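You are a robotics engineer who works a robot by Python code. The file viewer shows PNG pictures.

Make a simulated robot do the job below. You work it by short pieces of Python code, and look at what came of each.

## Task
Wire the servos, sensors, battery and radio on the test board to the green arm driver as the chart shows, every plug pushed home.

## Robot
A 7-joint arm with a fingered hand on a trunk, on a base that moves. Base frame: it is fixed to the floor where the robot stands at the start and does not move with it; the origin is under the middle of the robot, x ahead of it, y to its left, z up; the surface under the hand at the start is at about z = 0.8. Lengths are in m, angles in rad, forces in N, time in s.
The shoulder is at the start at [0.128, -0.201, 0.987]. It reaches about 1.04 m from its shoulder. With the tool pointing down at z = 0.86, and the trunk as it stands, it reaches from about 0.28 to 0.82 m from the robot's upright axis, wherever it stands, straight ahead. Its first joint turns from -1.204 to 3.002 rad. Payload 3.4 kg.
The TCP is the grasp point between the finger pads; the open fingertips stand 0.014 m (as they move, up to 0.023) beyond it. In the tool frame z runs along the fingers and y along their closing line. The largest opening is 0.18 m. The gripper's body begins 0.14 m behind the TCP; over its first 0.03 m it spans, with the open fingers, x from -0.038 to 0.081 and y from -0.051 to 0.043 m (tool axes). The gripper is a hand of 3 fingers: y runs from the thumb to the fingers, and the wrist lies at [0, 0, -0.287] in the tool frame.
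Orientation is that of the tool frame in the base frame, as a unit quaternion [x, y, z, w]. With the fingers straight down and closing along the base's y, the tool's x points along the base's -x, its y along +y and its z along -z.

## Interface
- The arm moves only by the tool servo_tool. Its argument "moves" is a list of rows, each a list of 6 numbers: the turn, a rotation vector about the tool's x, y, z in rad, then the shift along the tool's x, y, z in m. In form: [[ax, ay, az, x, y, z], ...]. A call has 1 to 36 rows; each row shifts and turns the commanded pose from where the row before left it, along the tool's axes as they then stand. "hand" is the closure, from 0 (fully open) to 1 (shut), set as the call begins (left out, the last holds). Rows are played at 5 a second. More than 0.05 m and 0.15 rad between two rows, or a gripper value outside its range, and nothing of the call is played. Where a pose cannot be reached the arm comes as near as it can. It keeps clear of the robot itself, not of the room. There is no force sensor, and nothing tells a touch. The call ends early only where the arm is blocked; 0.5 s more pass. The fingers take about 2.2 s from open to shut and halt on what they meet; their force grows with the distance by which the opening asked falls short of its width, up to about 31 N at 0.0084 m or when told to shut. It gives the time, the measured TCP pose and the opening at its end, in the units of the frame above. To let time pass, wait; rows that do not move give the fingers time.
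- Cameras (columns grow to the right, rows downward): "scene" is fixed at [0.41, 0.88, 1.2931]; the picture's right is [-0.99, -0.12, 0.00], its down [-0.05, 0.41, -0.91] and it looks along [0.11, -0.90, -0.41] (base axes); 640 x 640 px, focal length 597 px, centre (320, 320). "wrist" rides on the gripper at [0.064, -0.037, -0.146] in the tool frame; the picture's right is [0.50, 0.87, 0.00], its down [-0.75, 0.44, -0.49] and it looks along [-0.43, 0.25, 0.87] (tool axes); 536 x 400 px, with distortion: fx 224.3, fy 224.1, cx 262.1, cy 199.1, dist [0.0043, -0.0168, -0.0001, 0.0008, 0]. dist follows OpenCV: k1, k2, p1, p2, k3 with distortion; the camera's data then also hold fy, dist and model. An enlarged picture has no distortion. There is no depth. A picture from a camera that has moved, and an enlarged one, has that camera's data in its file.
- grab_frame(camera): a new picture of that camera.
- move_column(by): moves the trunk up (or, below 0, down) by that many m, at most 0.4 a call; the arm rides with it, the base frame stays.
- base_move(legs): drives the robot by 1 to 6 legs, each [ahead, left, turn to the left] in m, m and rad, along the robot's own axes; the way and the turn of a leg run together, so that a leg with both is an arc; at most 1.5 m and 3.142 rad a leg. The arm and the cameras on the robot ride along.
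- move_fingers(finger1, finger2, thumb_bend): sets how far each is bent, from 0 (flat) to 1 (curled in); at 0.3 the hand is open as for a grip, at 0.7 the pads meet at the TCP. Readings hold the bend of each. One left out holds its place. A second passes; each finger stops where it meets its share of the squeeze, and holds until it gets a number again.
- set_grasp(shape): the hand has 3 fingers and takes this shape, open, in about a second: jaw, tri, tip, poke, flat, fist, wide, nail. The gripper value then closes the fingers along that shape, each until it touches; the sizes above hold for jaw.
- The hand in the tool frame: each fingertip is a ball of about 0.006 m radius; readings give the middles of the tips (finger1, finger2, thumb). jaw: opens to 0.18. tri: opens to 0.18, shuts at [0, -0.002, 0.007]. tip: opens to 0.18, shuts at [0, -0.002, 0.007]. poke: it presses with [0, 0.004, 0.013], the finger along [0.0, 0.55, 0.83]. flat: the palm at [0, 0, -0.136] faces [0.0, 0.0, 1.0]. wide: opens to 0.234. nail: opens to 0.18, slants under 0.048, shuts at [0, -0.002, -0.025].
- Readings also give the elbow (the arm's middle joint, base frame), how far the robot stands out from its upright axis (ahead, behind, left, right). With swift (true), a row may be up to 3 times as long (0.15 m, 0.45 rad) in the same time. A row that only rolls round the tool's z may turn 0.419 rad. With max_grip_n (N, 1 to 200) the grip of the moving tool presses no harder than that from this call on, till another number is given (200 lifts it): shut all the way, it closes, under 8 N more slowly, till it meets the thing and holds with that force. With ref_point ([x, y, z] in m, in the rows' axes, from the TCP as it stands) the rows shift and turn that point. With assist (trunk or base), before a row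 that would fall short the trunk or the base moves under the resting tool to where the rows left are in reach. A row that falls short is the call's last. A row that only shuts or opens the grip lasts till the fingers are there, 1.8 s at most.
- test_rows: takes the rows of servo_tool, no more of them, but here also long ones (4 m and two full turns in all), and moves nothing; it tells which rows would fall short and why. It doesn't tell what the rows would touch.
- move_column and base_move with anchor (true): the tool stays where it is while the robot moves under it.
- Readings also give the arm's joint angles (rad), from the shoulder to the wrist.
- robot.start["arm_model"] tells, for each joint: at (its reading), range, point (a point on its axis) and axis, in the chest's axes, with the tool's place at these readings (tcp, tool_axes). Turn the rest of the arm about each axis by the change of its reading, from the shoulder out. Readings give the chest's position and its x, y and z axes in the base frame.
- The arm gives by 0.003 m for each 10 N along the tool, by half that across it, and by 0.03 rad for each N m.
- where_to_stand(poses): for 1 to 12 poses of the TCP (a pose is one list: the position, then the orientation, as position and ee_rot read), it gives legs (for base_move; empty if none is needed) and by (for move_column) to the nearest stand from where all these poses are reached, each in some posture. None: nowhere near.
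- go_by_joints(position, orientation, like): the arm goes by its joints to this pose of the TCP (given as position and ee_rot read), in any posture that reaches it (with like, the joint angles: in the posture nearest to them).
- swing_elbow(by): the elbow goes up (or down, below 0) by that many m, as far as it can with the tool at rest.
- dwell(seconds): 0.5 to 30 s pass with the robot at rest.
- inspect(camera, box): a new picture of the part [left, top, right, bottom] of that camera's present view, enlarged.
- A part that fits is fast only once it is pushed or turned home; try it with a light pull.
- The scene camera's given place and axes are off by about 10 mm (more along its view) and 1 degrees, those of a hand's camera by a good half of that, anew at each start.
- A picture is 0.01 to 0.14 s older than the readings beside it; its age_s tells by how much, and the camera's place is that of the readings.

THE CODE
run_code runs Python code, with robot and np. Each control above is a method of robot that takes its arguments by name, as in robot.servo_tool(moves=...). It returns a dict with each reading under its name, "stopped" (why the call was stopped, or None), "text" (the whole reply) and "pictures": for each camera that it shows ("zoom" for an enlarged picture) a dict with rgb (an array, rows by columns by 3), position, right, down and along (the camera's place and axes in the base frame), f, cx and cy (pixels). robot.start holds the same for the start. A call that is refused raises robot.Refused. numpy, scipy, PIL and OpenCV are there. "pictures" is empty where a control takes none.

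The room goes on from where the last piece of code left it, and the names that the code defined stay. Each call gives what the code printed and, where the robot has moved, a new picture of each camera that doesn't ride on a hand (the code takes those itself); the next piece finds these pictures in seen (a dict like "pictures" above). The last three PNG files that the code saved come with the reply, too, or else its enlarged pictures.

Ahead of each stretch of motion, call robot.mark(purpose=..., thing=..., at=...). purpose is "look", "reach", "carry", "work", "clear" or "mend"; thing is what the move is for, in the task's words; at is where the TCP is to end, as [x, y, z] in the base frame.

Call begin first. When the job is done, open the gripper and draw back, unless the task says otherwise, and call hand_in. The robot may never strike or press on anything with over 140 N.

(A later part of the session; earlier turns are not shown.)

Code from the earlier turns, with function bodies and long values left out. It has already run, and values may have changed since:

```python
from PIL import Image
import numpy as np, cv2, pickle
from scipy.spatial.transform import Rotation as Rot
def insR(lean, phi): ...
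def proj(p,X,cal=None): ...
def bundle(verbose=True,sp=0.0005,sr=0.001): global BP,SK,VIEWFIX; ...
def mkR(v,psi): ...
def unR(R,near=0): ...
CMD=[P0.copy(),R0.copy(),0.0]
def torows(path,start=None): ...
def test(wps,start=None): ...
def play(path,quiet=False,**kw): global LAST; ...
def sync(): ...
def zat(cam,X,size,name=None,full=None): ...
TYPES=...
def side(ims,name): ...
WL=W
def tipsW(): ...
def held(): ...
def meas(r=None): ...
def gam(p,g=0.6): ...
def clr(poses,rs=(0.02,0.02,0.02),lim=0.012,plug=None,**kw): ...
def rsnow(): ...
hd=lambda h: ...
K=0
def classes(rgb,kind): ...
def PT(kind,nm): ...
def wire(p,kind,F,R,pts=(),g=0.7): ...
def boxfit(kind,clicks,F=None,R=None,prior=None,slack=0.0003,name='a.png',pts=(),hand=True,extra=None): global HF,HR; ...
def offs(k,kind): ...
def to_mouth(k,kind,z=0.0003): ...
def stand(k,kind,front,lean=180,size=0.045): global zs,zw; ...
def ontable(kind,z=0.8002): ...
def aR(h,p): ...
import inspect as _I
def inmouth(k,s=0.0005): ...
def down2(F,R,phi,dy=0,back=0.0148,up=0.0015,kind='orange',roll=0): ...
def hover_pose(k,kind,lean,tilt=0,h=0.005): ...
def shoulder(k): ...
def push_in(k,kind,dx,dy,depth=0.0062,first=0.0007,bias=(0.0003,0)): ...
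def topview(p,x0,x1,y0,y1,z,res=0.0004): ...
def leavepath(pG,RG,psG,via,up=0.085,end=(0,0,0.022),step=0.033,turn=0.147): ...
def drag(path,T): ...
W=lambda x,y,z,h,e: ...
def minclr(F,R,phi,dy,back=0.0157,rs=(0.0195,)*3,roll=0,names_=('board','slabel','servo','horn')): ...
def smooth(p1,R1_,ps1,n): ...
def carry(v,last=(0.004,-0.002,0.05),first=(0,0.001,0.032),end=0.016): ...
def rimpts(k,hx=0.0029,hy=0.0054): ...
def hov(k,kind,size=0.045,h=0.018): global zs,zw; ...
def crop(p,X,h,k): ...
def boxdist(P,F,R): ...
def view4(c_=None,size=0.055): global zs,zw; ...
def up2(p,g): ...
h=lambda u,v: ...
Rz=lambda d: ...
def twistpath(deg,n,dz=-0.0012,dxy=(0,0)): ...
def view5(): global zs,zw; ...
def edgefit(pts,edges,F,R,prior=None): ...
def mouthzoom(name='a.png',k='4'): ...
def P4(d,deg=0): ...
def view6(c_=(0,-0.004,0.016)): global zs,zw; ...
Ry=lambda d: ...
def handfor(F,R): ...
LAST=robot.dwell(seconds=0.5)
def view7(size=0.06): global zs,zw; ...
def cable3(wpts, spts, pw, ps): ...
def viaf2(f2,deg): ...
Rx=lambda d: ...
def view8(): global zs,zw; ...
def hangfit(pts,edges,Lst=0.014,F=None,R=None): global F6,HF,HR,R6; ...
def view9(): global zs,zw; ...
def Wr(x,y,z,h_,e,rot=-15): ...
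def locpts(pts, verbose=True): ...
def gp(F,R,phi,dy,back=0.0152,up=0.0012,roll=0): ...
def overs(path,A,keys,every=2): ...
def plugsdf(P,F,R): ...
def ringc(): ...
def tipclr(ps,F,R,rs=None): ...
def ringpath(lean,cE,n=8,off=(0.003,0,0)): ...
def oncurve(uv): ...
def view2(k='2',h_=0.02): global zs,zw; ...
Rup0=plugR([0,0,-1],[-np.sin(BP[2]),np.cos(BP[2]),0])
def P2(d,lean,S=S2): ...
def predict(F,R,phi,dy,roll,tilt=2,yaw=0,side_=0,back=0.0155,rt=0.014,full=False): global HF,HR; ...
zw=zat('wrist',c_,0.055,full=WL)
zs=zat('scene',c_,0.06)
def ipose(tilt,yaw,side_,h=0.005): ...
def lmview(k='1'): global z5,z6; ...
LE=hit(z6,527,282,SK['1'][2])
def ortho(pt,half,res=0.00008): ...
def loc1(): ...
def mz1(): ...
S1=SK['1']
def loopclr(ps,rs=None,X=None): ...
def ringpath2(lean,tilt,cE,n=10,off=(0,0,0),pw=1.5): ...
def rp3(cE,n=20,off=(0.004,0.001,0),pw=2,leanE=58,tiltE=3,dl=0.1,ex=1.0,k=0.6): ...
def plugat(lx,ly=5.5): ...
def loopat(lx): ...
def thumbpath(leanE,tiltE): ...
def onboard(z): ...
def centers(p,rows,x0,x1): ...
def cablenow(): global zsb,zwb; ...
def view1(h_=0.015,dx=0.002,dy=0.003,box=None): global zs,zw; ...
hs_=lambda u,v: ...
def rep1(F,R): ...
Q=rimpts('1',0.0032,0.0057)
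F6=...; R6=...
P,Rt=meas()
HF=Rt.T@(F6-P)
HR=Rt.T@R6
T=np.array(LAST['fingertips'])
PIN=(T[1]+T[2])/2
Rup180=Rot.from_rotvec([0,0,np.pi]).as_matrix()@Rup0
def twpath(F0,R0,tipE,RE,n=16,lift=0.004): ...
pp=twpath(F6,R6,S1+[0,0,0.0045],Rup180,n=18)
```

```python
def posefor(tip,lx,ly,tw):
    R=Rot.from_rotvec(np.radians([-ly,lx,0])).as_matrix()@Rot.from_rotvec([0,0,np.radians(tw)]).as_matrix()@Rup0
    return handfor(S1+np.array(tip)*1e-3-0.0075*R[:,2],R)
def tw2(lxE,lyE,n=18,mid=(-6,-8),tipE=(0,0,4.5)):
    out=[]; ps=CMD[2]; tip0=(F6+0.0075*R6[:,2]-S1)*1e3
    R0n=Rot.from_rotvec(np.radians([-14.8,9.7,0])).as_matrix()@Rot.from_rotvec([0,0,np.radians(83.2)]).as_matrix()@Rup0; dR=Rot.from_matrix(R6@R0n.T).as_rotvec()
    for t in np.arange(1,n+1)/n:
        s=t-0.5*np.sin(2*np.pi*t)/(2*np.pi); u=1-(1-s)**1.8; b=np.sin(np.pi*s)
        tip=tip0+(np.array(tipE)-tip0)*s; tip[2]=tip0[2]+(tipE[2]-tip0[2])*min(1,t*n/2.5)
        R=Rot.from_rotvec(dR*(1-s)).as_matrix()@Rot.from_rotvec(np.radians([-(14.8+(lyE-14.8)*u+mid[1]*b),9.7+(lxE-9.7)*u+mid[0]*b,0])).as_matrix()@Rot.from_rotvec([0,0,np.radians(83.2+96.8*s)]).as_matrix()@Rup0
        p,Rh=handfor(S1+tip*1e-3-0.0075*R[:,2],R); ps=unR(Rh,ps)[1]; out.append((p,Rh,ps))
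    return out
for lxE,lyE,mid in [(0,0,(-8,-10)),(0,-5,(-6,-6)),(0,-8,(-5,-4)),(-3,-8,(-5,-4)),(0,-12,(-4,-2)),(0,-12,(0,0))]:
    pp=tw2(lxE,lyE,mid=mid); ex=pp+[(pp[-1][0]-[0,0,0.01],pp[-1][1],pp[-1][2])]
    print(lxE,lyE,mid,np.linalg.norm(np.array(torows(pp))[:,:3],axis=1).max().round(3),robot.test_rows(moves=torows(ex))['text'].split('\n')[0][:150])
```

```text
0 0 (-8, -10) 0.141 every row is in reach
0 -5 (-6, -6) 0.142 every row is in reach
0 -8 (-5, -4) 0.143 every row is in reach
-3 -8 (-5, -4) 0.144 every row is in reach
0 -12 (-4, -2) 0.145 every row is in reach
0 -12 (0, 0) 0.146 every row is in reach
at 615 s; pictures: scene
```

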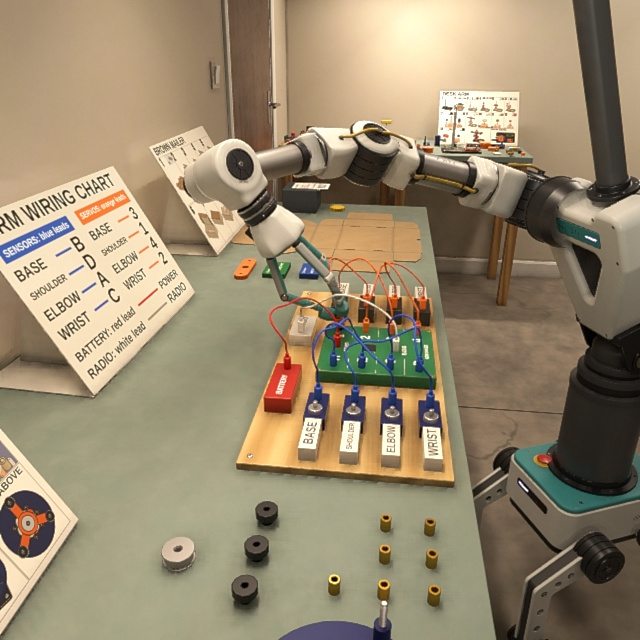

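```python
pp=tw2(0,-8,n=20,mid=(-5,-4)); print(clr(pp,rs=rsnow(),lim=0.02))
robot.mark(purpose='mend',thing='orange plug back into socket 1',at=pp[-1][0].tolist())
play(pp[:7]); loc1(); view1(); side([wire(p,'orange',*held(),()) for p in (zw,zs)],'c.png'); rep1(*held())
```

```text
{'lead white': (-5.5, 'f1.1', 1), 'lead red': (13.3, 'f2.2', 10), 'lead o1': (13.6, 'f1.1', 15)}
t 616.5 stop None p [ 0.4713 -0.0695  0.8863] err mm [ 1.1 -0.9  0.7] (read [ 2.5 -0.6  0.3] ) mrad [2.  6.3 3.7] q [ 2.35  0.22 -2.04  0.94 -0.71  1.88  0.27]
   bend [0.69, 0.69, 0.68] tips [[7.5, 4.9, 6.2], [-7.0, 4.5, 8.3], [0.0, -8.7, 7.1]]
  n 1 true err mm [ 1.1 -0.5  0.7] front above [ 0.4 -0.5 12.7]
LE 0.99 [ 0.1 -0.2]; LE2 0.45 [ 3. -4.]; DG 1.0 [ 0.  -0.2]; fix [-0.4  0.1 -0.  -0.2 -0.8  0.1] [-0.    0.02 -0.01 -0.02] true err [ 1.1 -0.4  0.7]
tips [[6.5, -12.1, 46.8], [-3.6, -1.6, 47.9], [9.6, 2.4, 42.0]] tcp [ 7.4 -2.5 51.9]
front [ 0.4 -0.3 12.8] tongue [ 0.1 -0.5  5.3] top leans [2.2 1. ] twist 112.6 boot [ 1.4  0.1 38.7]
  corners [[5.0, -0.7, 5.1], [3.6, 3.0, 5.1], [-3.4, -3.9, 5.5], [-4.8, -0.2, 5.4]]
at 616 s; pictures: scene, a.png, b.png, c.png
```

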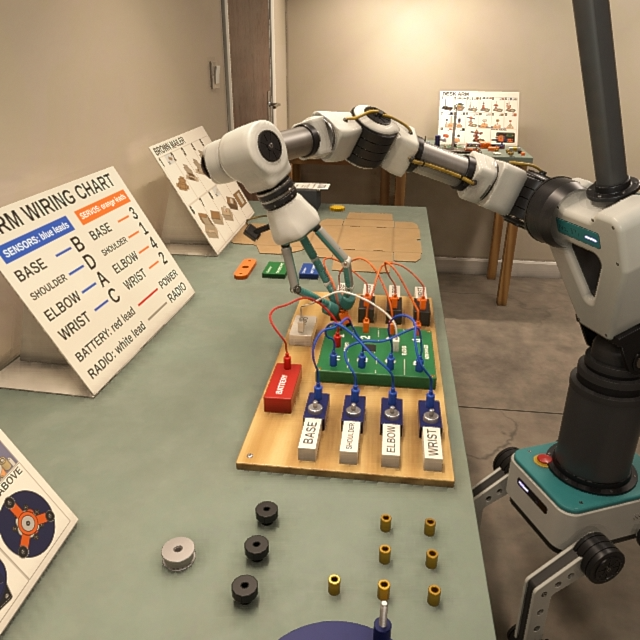

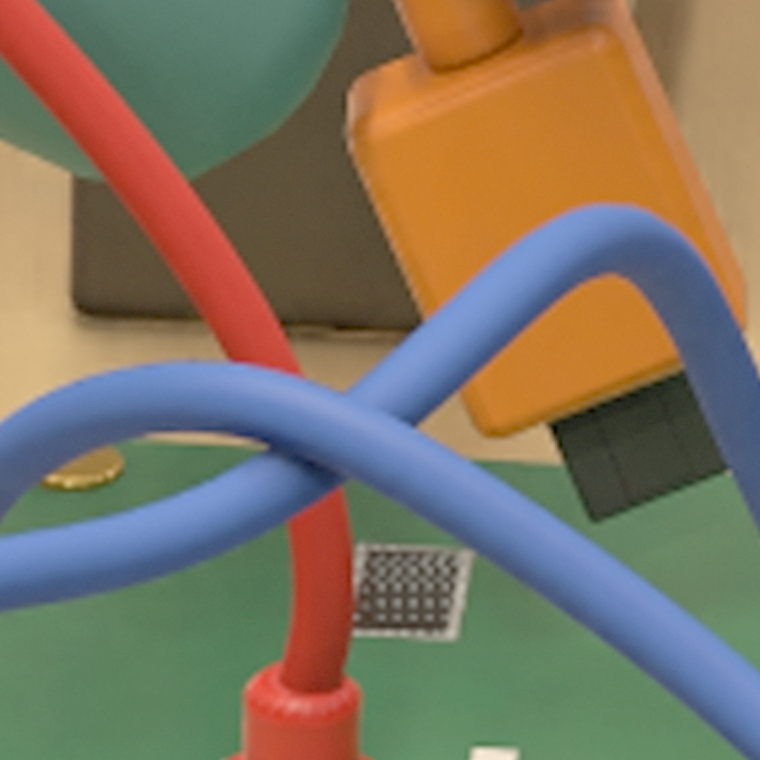

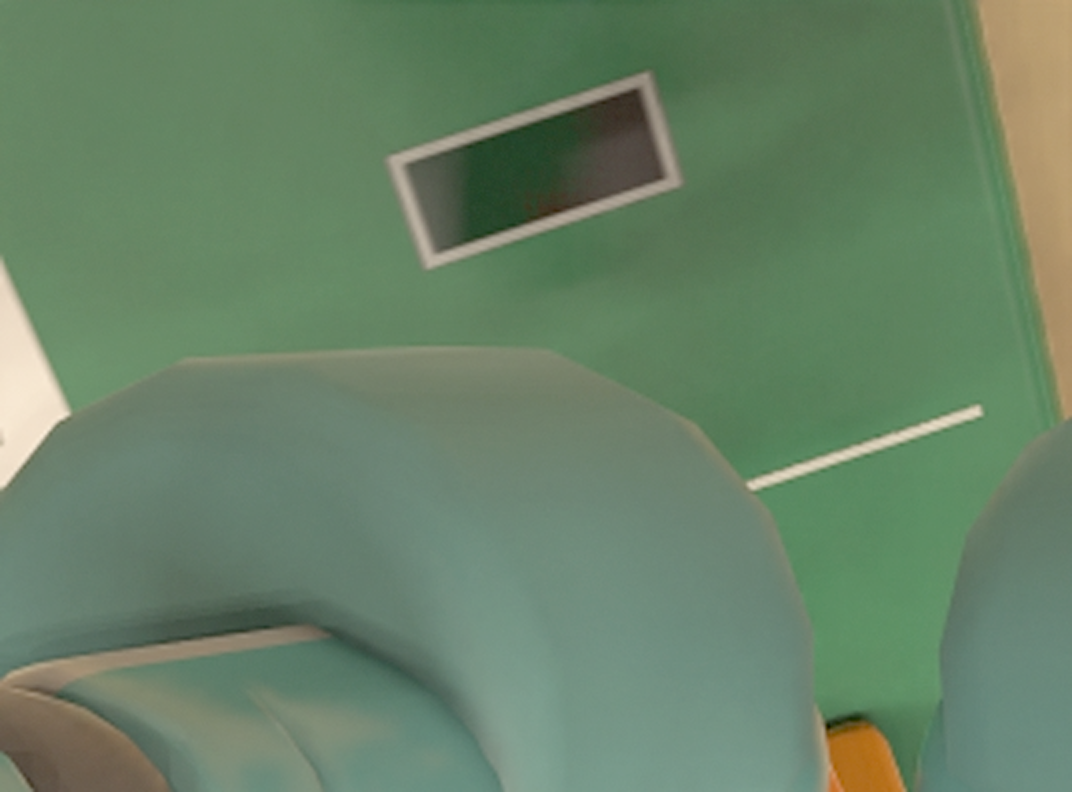

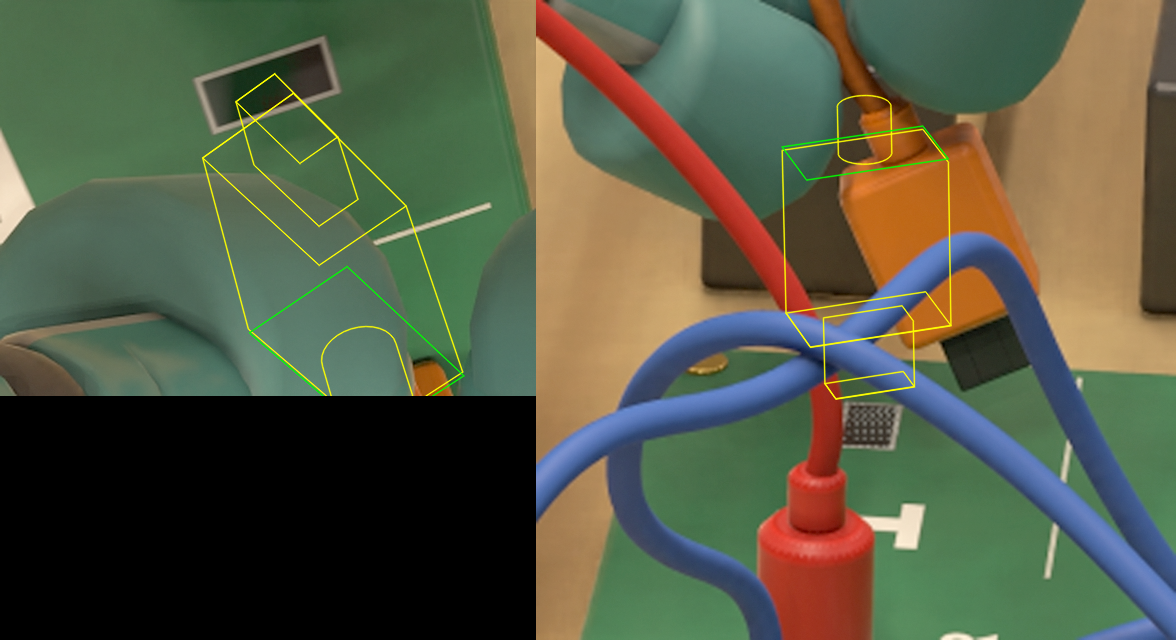

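```python
view1(h_=0.024,dx=-0.007,dy=0.0); zs2=zat('scene',np.array([0.45,-0.09,0.89]),0.2); side([zat('wrist',S1+[0.0,0,0.05],0.12,full=WL)['rgb'],zs2['rgb']],'c.png')
```

```text
tips [[6.5, -12.1, 46.8], [-3.6, -1.6, 47.9], [9.6, 2.4, 42.0]] tcp [ 7.4 -2.5 51.9]
at 616 s; pictures: a.png, b.png, c.png
```

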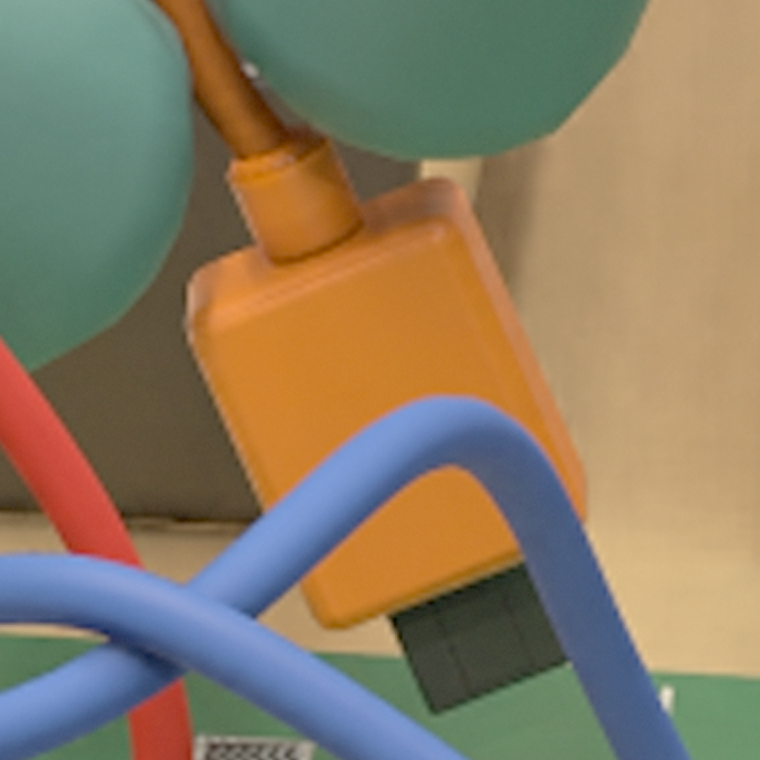

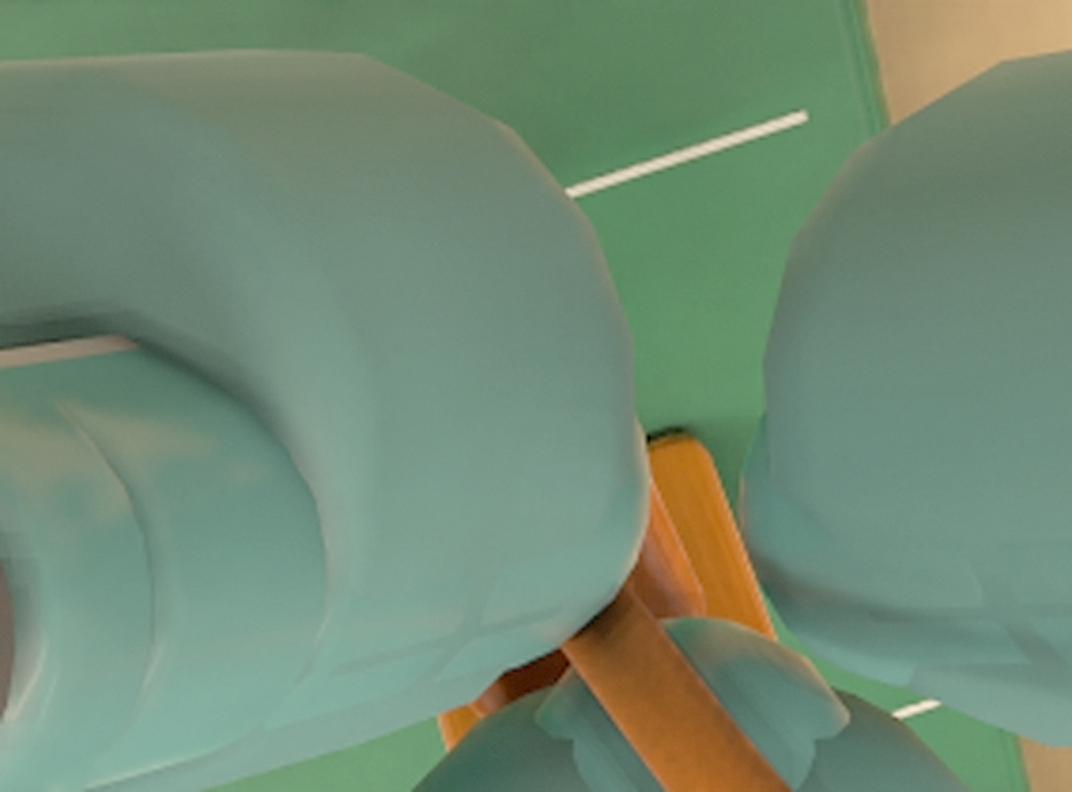

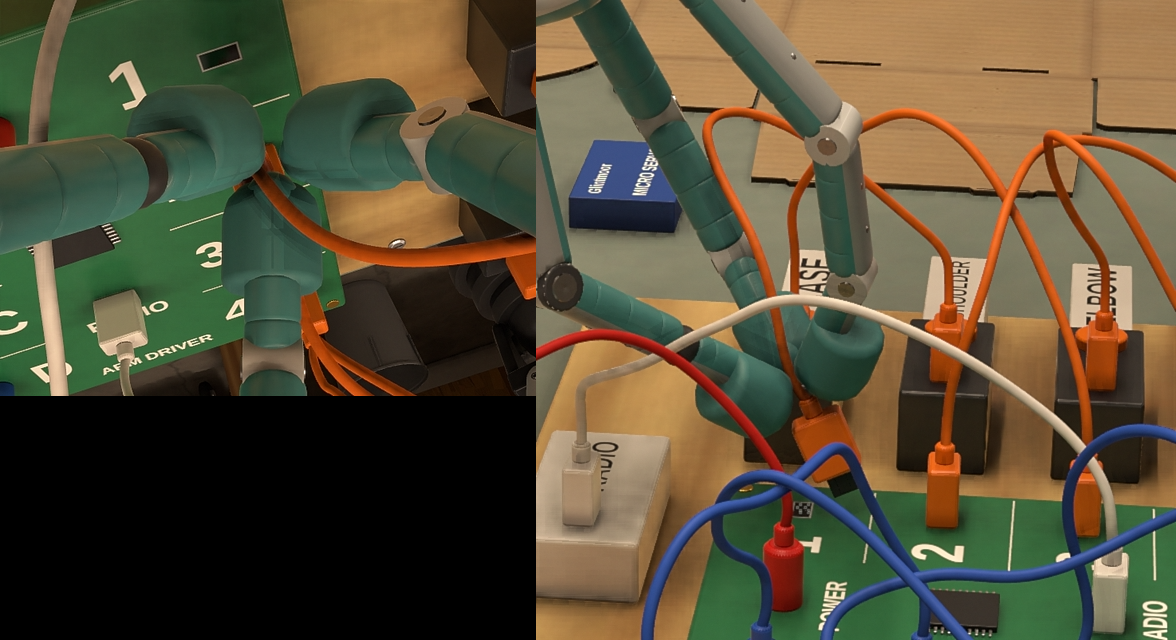

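```python
def hang1(pts,edges=(),F=None,R=None,Lst=0.0068,sy=0.0012,name='c.png'):
    global F6,R6,HF,HR
    T=tipsW(); pin=(T[1]+T[2])/2
    if F is None: F,R=held()
    F6,R6=edgefit(pts,edges,F,R,prior=lambda F,R:[(np.linalg.norm(F-0.026*R[:,2]-pin)-Lst)/0.003,((F-(0.026+Lst)*R[:,2]-pin)[1])/sy])
    P,Rt=meas(); HF=Rt.T@(F6-P); HR=Rt.T@R6; rep1(F6,R6); print('pin in plug',np.round((pin-F6)@R6*1e3,1),'nose in tool',HR[:,2].round(2),'x in tool',HR[:,0].round(2))
Rg=Rot.from_rotvec([0,0.42,0]).as_matrix()@Rot.from_rotvec([0,0,np.radians(90)]).as_matrix()@Rup0
hang1([('s','rt1',hs_(196,338)),('s','rt2',hs_(441,234)),('s','rb2',hs_(456,176)),('s','rb1',hs_(193,270)),('s','ft1',hs_(321,633)),('s','fb2',hs_(589,490)),('s','B',hs_(280,157)),('s',[-0.0045,0.002,0.0073],hs_(435,714))],[('w','rb1','rb2',h(655,490)),('w','rb1','rb2',h(698,595))],F=S1+[-0.011,0,0.014],R=Rg)
```

```text
res [-0.5 -0.4  0.4  0.1 -0.  -0.   0.1  0.1  0.1  0.2  0.1 -0.5 -0.   0.2 -0.1  0.3  0.1 -0.1 -0.   0. ]
front [-11.4   1.   14.4] tongue [-14.4   1.1   7.6] top leans [24.  -0.8] twist 92.5 boot [-0.8  0.7 38.2]
  corners [[-10.3, -0.8, 5.7], [-10.3, 3.2, 5.8], [-18.5, -1.0, 9.3], [-18.5, 3.0, 9.4]]
pin in plug [ -0.7  -0.1 -33.7] nose in tool [-0.08 -0.14  0.99] x in tool [-0.67  0.74  0.05]
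at 616 s; pictures: a.png
```

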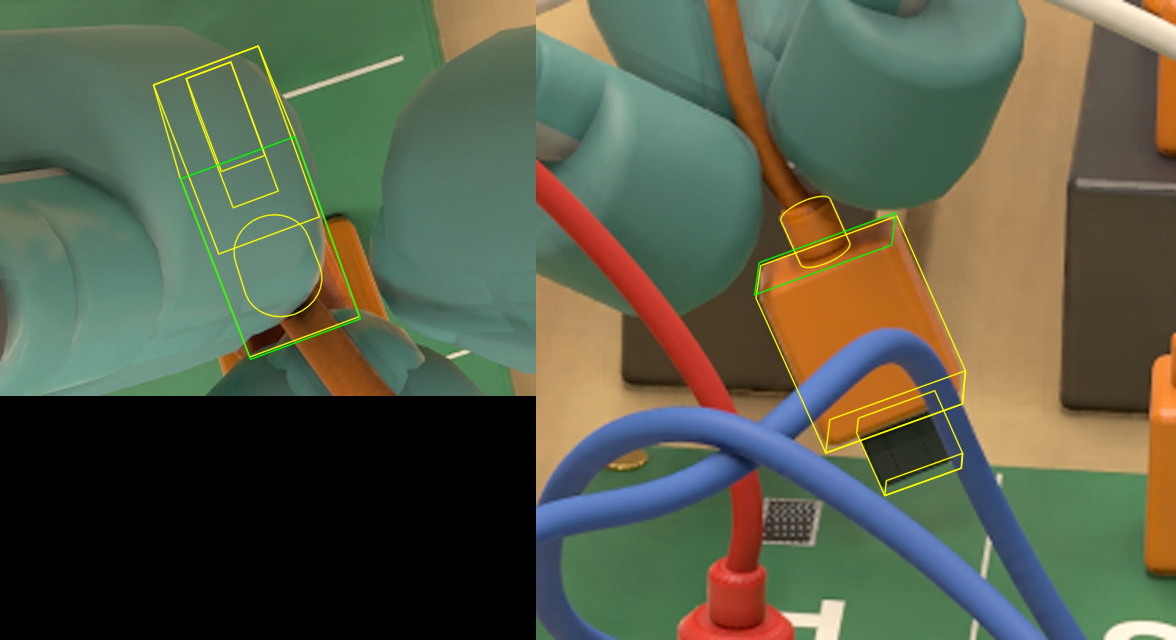

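```python
import inspect as _I
print(K,BP)
view1(0.02,-0.004,0.0)
print(LAST['text'])
```

```text
0 [ 0.3995 -0.001  -0.0239  0.044   0.064   0.8344  0.066  -0.03    0.     -0.      0.052  -0.16    0.8424 -0.      0.16    0.8324  0.134   0.09    0.8384
  0.134  -0.05    0.8344]
tips [[6.5, -12.1, 46.8], [-3.6, -1.6, 47.9], [9.6, 2.4, 42.0]] tcp [ 7.4 -2.5 51.9]
clock: 616.5
position: [0.4728, -0.0692, 0.8859]
ee_rot: [0.897, -0.373, -0.183, 0.151]
finger_gap: 0.0006
shape: fingers
bend: [0.69, 0.69, 0.68]
fingertips: [[0.0075, 0.0049, 0.0062], [-0.007, 0.0045, 0.0083], [0.0, -0.0087, 0.0071]]
joint angles: [2.347, 0.216, -2.042, 0.942, -0.714, 1.88, 0.271]
elbow: [0.4338, -0.35, 1.1264]
joints allow a turn about the tool's z of: [2.967, -3.316]
trunk travel left (down, up): [-0.102, 0.44]
robot x, y, heading: [-0.1102, -0.299, 0.392]
stands out: [0.849, 0.285, 0.262, 0.345]
chest position: [-0.006, -0.2571, 0.9953]
chest axes: [[0.8592, 0.3562, -0.3674], [-0.382, 0.9242, 0.0026], [0.3404, 0.1382, 0.9301]]
at 616 s; pictures: a.png, b.png
```

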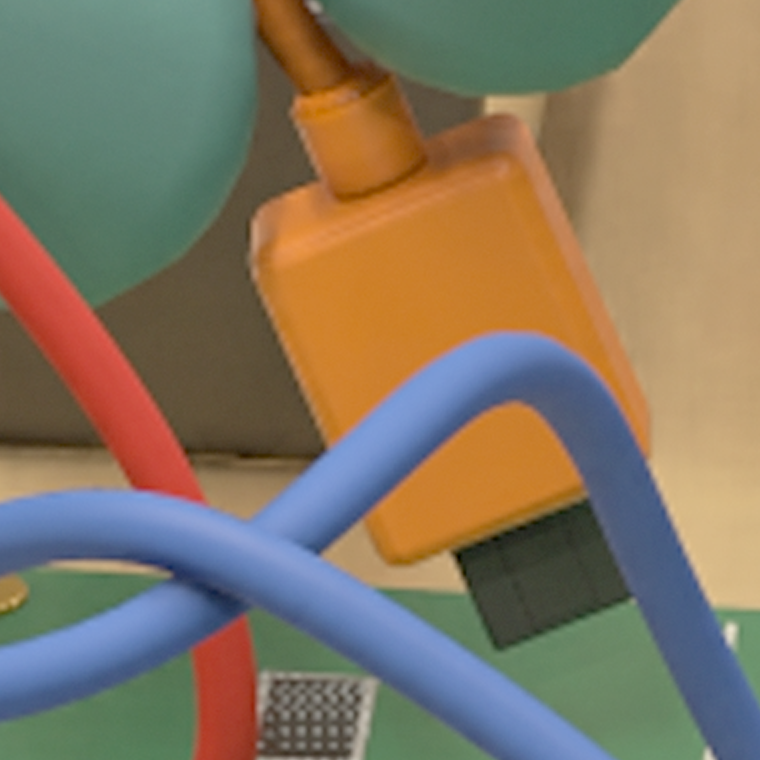

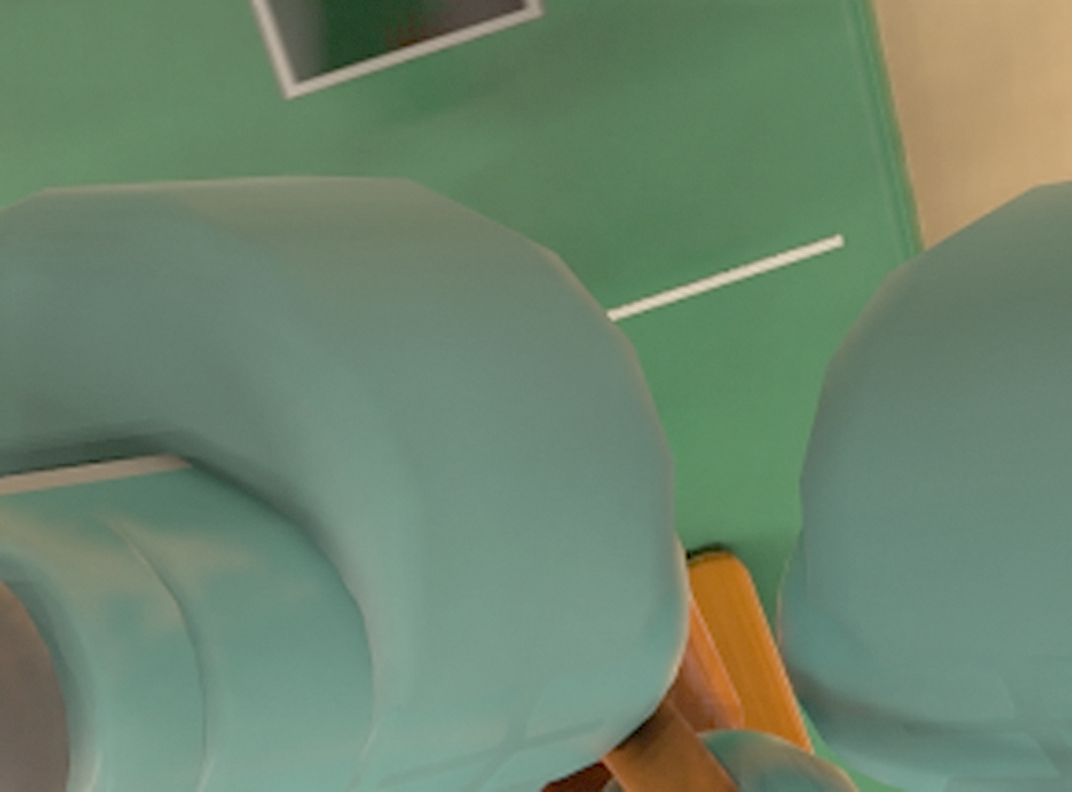

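```python
sync()
F0,R0=held(); rep1(F0,R0)
for lx,ly,tw in [(0,0,180),(0,0,170),(5,0,180),(0,-5,180)]:
    RE=Rot.from_rotvec(np.radians([-ly,lx,0])).as_matrix()@Rot.from_rotvec([0,0,np.radians(tw)]).as_matrix()@Rup0
    pp=twpath(F0,R0,S1+[0,0,0.0055],RE,n=14)
    rows=np.array(torows(pp)); 
    print(lx,ly,tw,'maxrot',np.linalg.norm(rows[:,:3],axis=1).max().round(3),'end',np.round((pp[-1][0]-S1)*1e3,1),'z',pp[-1][1][:,2].round(2),'psi',np.degrees(pp[-1][2]).round(1))
    print(robot.test_rows(moves=rows.tolist())['text'].split('\nfingertips')[0])
    print(clr(pp,rs=rsnow()))
```

```text
front [-11.4   1.   14.4] tongue [-14.4   1.1   7.6] top leans [24.  -0.8] twist 92.5 boot [-0.8  0.7 38.2]
  corners [[-10.3, -0.8, 5.7], [-10.3, 3.2, 5.8], [-18.5, -1.0, 9.3], [-18.5, 3.0, 9.4]]
0 0 180 maxrot 0.167 end [ 3.   1.8 54.9] z [ 0.15 -0.05 -0.99] psi 220.6
every row is in reach
{'lead white': (-6.7, 'f2.1', 11), 'lead red': (5.5, 'f2.1', 4), 'lead o1': (-0.2, 'f1.1', 13)}
0 0 170 maxrot 0.149 end [ 3.3  1.2 54.9] z [ 0.14 -0.08 -0.99] psi 210.6
every row is in reach
{'lead white': (-6.9, 'f2.1', 12), 'lead red': (6.6, 'f2.1', 5), 'lead o1': (-1.2, 'f1.1', 13)}
5 0 180 maxrot 0.165 end [ 7.3  1.8 54.4] z [ 0.06 -0.05 -1.  ] psi 220.7
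every row is in reach
{'lead white': (-5.8, 'f2.1', 11), 'lead red': (6.5, 'f2.1', 5), 'lead o1': (6.1, 'f1.1', 13)}
0 -5 180 maxrot 0.169 end [ 3.  -2.5 54.9] z [ 0.15  0.03 -0.99] psi 220.2
every row is in reach
{'lead white': (-5.5, 'f2.1', 9), 'lead red': (8.5, 'f2.1', 4), 'lead o1': (-7.8, 'f1.1', 13)}
at 616 s; pictures: scene
```

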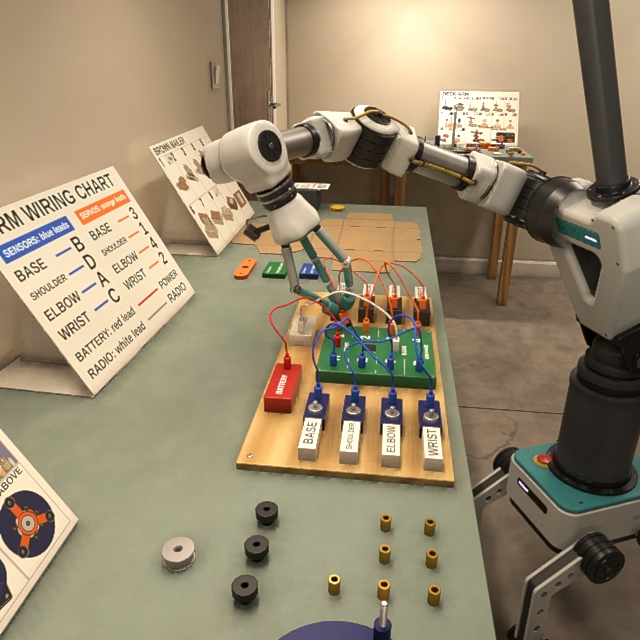

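```python
lx,ly,tw=2,0,176
RE=Rot.from_rotvec(np.radians([-ly,lx,0])).as_matrix()@Rot.from_rotvec([0,0,np.radians(tw)]).as_matrix()@Rup0
pp=twpath(F0,R0,S1+[0,0,0.006],RE,n=16)
rows=np.array(torows(pp)); print(np.linalg.norm(rows[:,:3],axis=1).max())
robot.mark(purpose='mend',thing='orange plug for socket 1',at=pp[-1][0].tolist())
play(pp); loc1(); view1(0.017,0.0,0.0)
F,R=held(); rep1(F,R)
side([wire(zw,'orange',F,R,()),wire(zs,'orange',F,R,())],'c.png')
```

```text
0.13957323635155308
t 620.1 stop None p [ 0.468  -0.0659  0.8899] err mm [-0.8 -0.9  0.2] (read [1.  0.2 0.4] ) mrad [-4.  -0.3 -3.9] q [ 2.46  0.34 -1.84  1.45 -1.19  1.61 -0.78]
   bend [0.69, 0.69, 0.68] tips [[7.5, 4.9, 6.2], [-7.0, 4.5, 8.3], [0.0, -8.7, 7.1]]
no landmarks
  n 0 true err mm [-0.8 -0.9  0.2] front above [-0.5 -1.1 13.7]
LE 0.58 [3.2 3. ]; LE2 0.21 [2.2 2.6]; DG 0.54 [-1.8  4. ]; tips [[13.6, 0.8, 50.3], [2.0, -7.7, 47.5], [-0.3, 7.2, 47.4]] tcp [ 4.1  0.7 55.5]
front [-0.5 -1.1 13.7] tongue [-0.8 -1.1  6.2] top leans [2.  0.2] twist 175.8 boot [ 0.4 -1.  39.7]
  corners [[1.7, 3.2, 6.1], [-2.3, 3.6, 6.3], [0.8, -5.8, 6.2], [-3.2, -5.4, 6.3]]
at 620 s; pictures: scene, a.png, b.png, c.png
```

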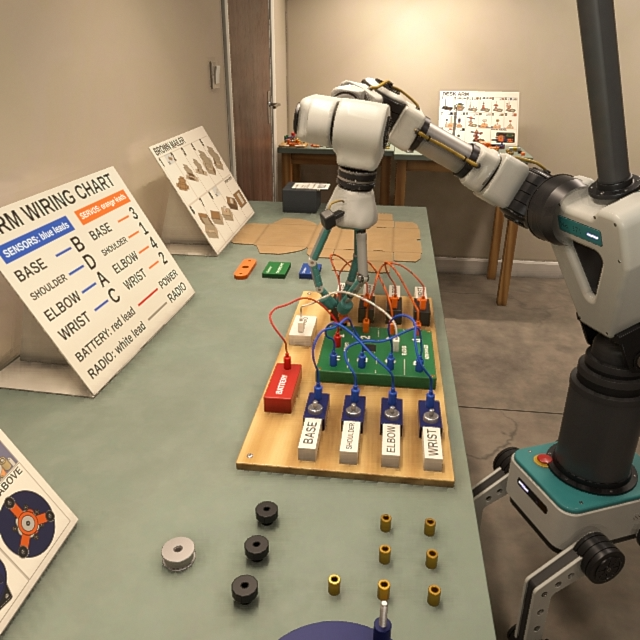

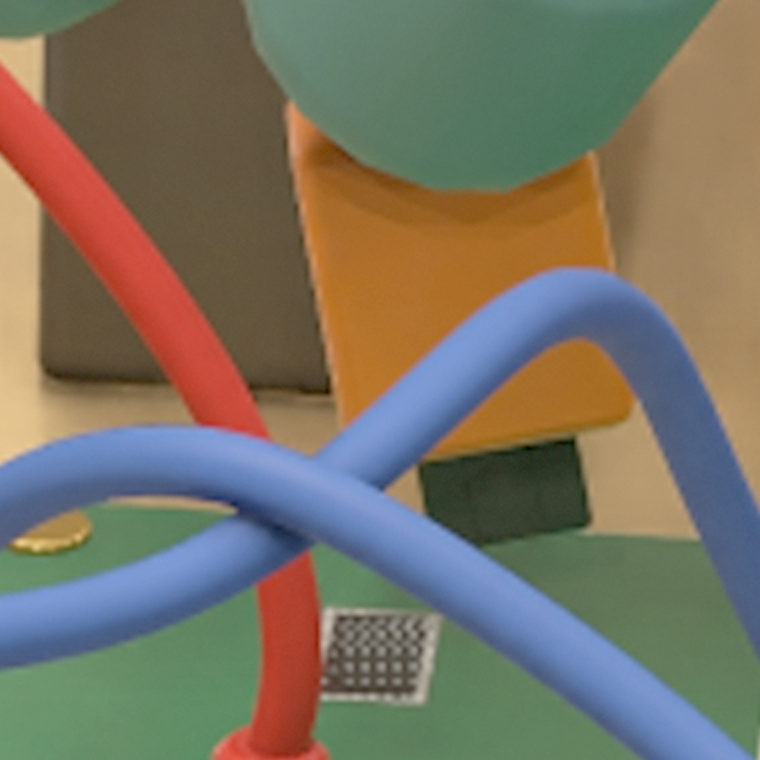

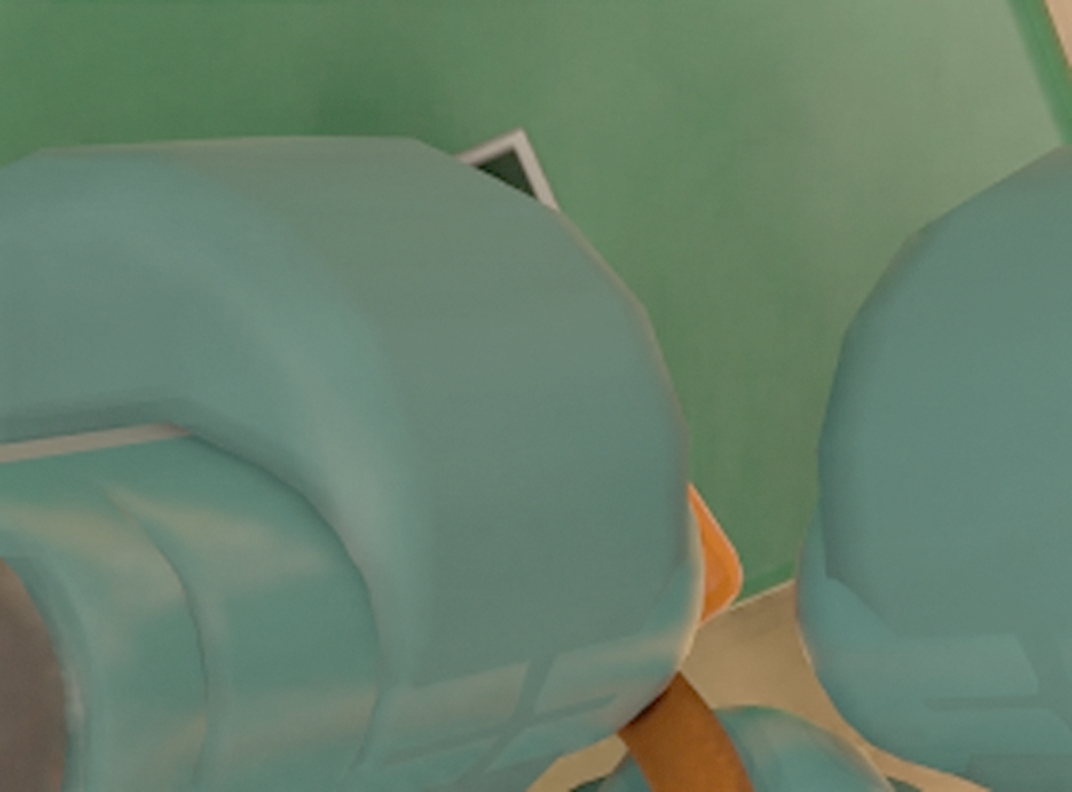

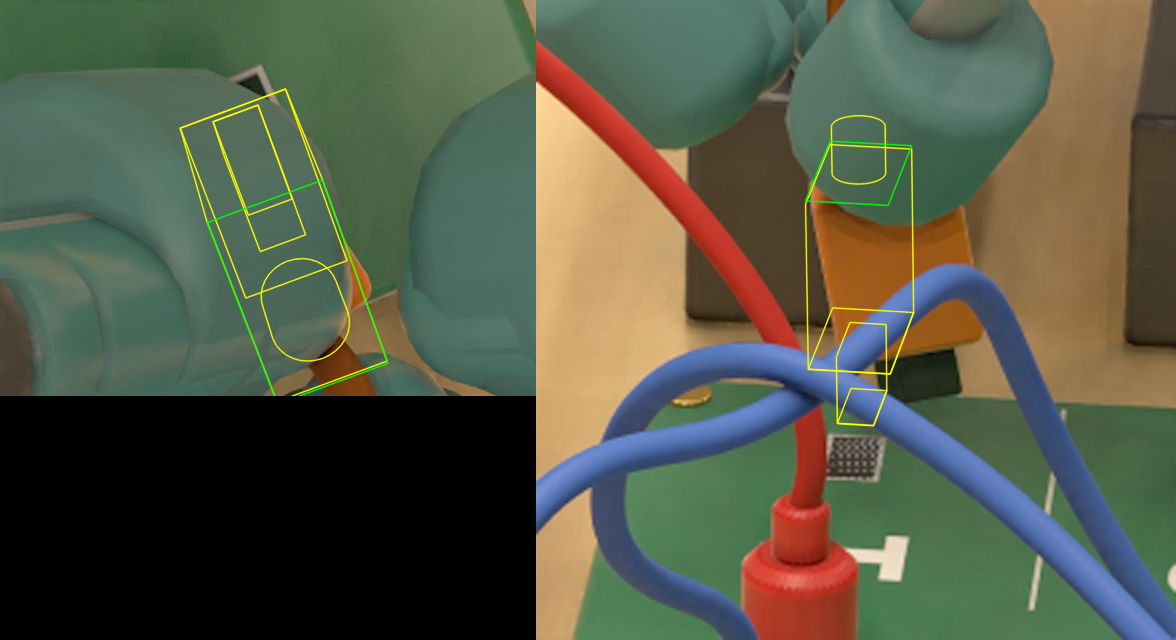

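```python
print(TYPES['orange'])
hang1([('s',[0.0045,0.002,0.0073],hs_(592,525))] if False else [],[],F,R) if False else None
zs2=zat('scene',S1+[0,-0.02,0.07],0.2)
Image.fromarray(gam(zs2,0.7)['rgb']).save('a.png')
Image.fromarray(cv2.resize(gam(WL,0.7)['rgb'],None,fx=2,fy=2,interpolation=cv2.INTER_CUBIC)).save('b.png')
for n in ['ft1','ft2','fb1','fb2','rt1','rt2','rb1','rb2']: print(n,PT('orange',n))
print(np.round((zs['rgb'].shape),0), zs['f'])
```

```text
{'round': False, 'w': 0.016, 't': 0.009, 'L': 0.02, 'nw': 0.009, 'nt': 0.004, 'nl': 0.008}
ft1 [-0.0076500000000000005, 0.00415, -0.00035]
ft2 [0.0076500000000000005, 0.00415, -0.00035]
fb1 [-0.0076500000000000005, -0.00415, -0.00035]
fb2 [0.0076500000000000005, -0.00415, -0.00035]
rt1 [-0.0076500000000000005, 0.00415, -0.01965]
rt2 [0.0076500000000000005, 0.00415, -0.01965]
rb1 [-0.0076500000000000005, -0.00415, -0.01965]
rb2 [0.0076500000000000005, -0.00415, -0.01965]
[640 640   3] 9546.4
at 620 s; pictures: a.png, b.png
```

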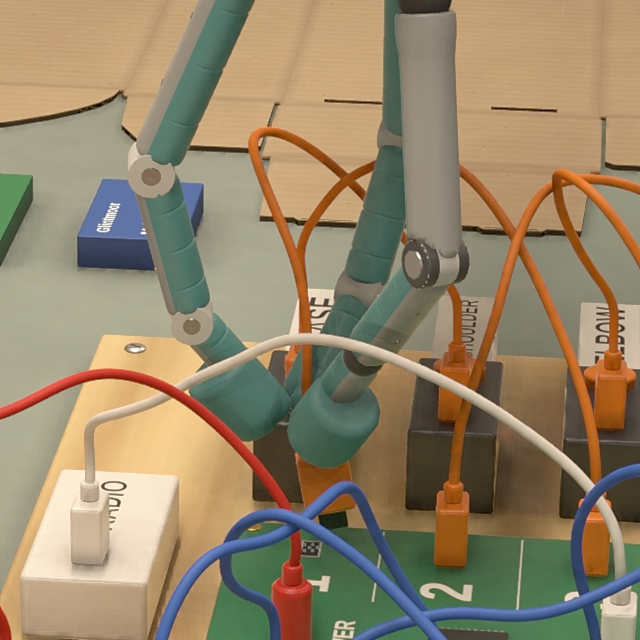

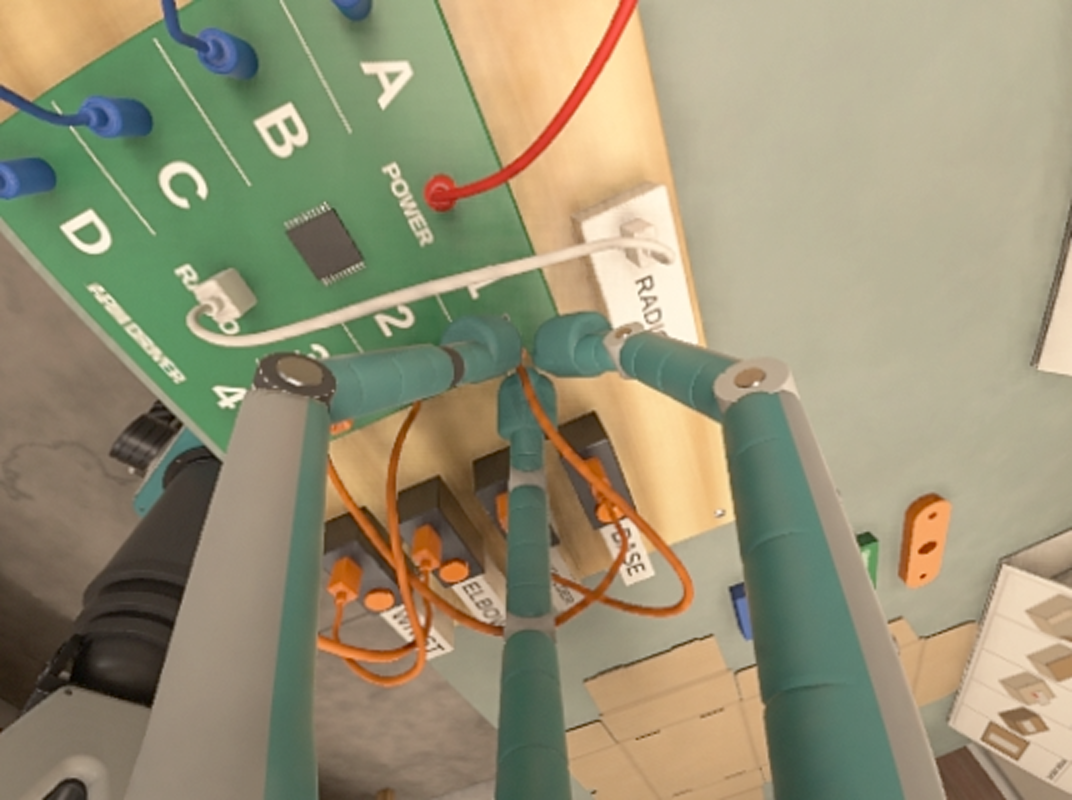

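```python
Rg=Rot.from_rotvec(np.radians([0,9,0])).as_matrix()@Rot.from_rotvec([0,0,np.radians(100)]).as_matrix()@Rup0
Fg=S1+np.array([-5,-1,13.5])*1e-3
hang1([('s','ft2',hs_(628,418)),('s','nt2',hs_(589,523))],
      [('s','rb1','fb1',hs_(292,140)),('s','rb1','fb1',hs_(338,415)),('s','rt2','ft2',hs_(596,170)),('s','rt2','ft2',hs_(610,260)),('s','ft1','ft2',hs_(450,449)),('s','nt1','nt2',hs_(490,543))],Fg,Rg)
```

```text
res [ 0.2 -0.2 -0.2  0.1  0.1  0.1 -0.1 -0.1 -0.  -0.  -0.  -0.1]
front [-5.4 -5.3 13. ] tongue [-6.5 -6.5  5.7] top leans [8.4 9.3] twist 102.6 boot [-1.6 -1.1 38.4]
  corners [[-1.7, -7.6, 5.1], [-2.6, -3.7, 4.6], [-10.4, -9.3, 6.7], [-11.2, -5.4, 6.2]]
pin in plug [ -0.9  -0.9 -35.3] nose in tool [-0.26 -0.07  0.96] x in tool [-0.88 -0.39 -0.27]
at 620 s; pictures: a.png
```

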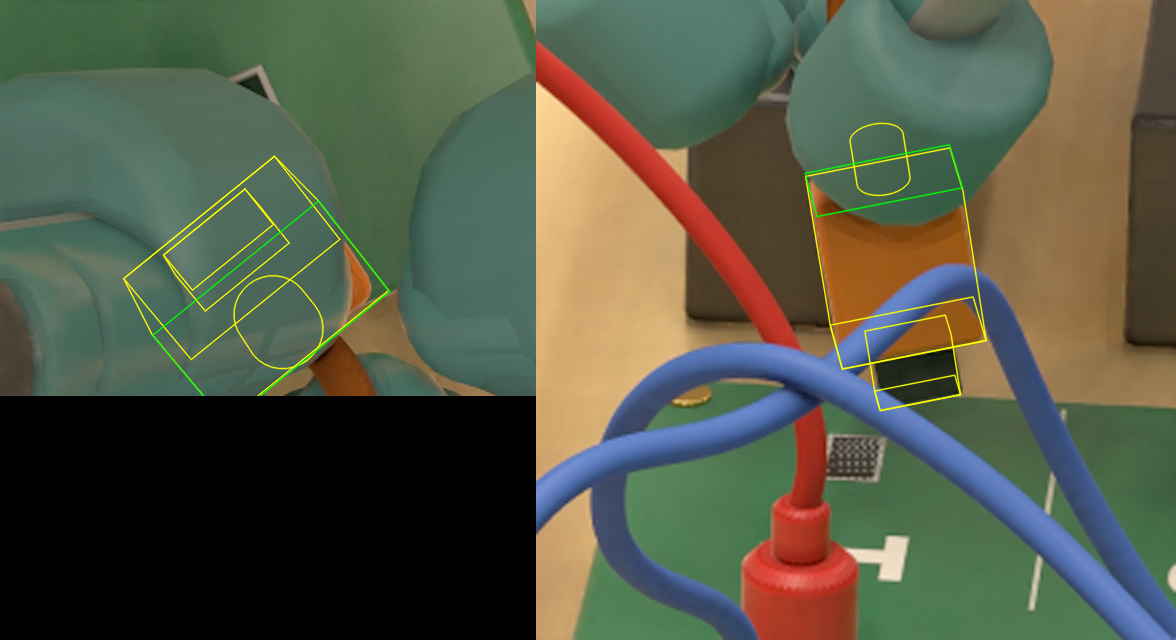

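```python
T=np.array(LAST['fingertips']); pinT=(T[1]+T[2])/2
def pinpose(d,lean,tilt=(0,0)):
    R=Rot.from_rotvec(np.radians([-tilt[1],tilt[0],0])).as_matrix()@insR(lean,0)
    return (S1+np.array(d)*1e-3-R@pinT,R,np.radians(lean+90))
def pinpath(d,lean,tilt=(0,0),n=12):
    p0=CMD[0]+CMD[1]@pinT; v0,ps0=unR(CMD[1],CMD[2]); E=pinpose(d,lean,tilt); v1,ps1=unR(E[1],E[2]); p1=S1+np.array(d)*1e-3; out=[]
    for t in np.arange(1,n+1)/n:
        s=t-0.5*np.sin(2*np.pi*t)/(2*np.pi); ps=ps0+(ps1-ps0)*s; R=mkR(v0+(v1-v0)*s,ps); out.append((p0+(p1-p0)*s-R@pinT,R,ps))
    return out
print(np.round((CMD[0]+CMD[1]@pinT-S1)*1e3,1),np.degrees(CMD[2]))
pp=pinpath((2,1,49.5),38,n=16); rows=np.array(torows(pp)); print(np.linalg.norm(rows[:,:3],axis=1).max(),robot.test_rows(moves=rows.tolist())['text'].split('\nfingertips')[0],clr(pp,rs=rsnow()))
```

```text
[ 1.7  0.7 47.2] 216.64846864774242
0.14428738215300296 every row is in reach {'lead white': (-7.4, 'f2.1', 9), 'lead o1': (-0.6, 'f1.1', 3)}
at 620 s; pictures: scene
```

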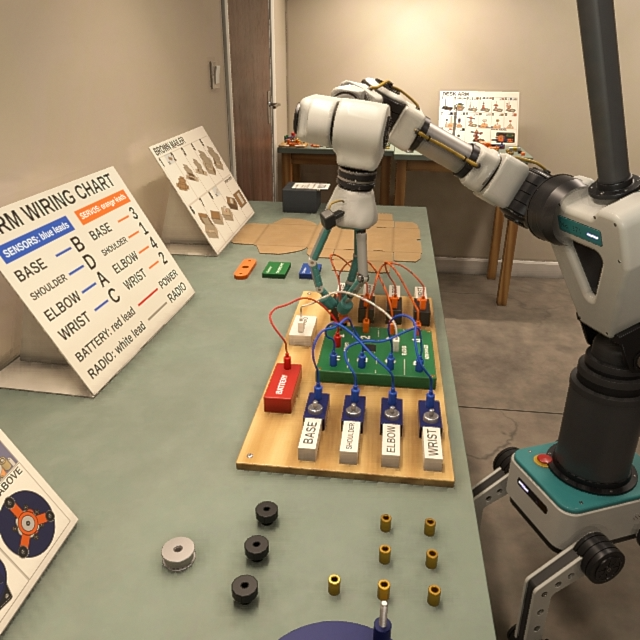

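```python
import linecache,re
names=sorted([k for k in linecache.cache if re.fullmatch(r'code\d+',k)],key=lambda s:int(s[4:]))
print(names[0],names[-1],len(names))
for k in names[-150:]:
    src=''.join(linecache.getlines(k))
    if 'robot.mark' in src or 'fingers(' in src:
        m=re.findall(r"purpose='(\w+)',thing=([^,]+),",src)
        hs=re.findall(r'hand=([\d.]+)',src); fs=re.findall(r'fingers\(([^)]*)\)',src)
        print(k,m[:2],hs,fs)
```

```text
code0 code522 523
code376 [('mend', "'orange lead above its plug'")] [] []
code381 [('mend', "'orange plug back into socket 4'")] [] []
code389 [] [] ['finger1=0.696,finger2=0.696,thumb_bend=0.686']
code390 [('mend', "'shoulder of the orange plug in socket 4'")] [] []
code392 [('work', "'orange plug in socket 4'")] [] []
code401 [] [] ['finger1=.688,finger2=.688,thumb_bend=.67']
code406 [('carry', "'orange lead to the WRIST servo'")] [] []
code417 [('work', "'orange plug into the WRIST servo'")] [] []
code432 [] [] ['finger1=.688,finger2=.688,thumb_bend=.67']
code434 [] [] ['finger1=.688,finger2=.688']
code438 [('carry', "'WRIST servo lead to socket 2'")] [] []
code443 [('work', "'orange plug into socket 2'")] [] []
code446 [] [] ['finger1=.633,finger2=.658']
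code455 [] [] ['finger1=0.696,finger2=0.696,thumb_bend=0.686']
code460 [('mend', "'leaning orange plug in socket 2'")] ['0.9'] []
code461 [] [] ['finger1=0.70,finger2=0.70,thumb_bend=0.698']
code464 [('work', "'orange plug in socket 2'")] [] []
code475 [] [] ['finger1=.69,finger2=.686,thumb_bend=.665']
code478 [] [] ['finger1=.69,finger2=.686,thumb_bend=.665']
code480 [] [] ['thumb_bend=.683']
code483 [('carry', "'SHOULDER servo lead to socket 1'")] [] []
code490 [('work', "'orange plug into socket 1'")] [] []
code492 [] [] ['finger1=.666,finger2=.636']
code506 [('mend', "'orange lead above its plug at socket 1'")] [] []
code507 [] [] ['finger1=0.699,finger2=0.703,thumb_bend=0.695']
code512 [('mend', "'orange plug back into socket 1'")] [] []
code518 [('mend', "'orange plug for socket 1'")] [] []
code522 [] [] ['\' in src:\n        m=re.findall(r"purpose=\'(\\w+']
at 620 s; pictures: none, as the robot has not moved
```

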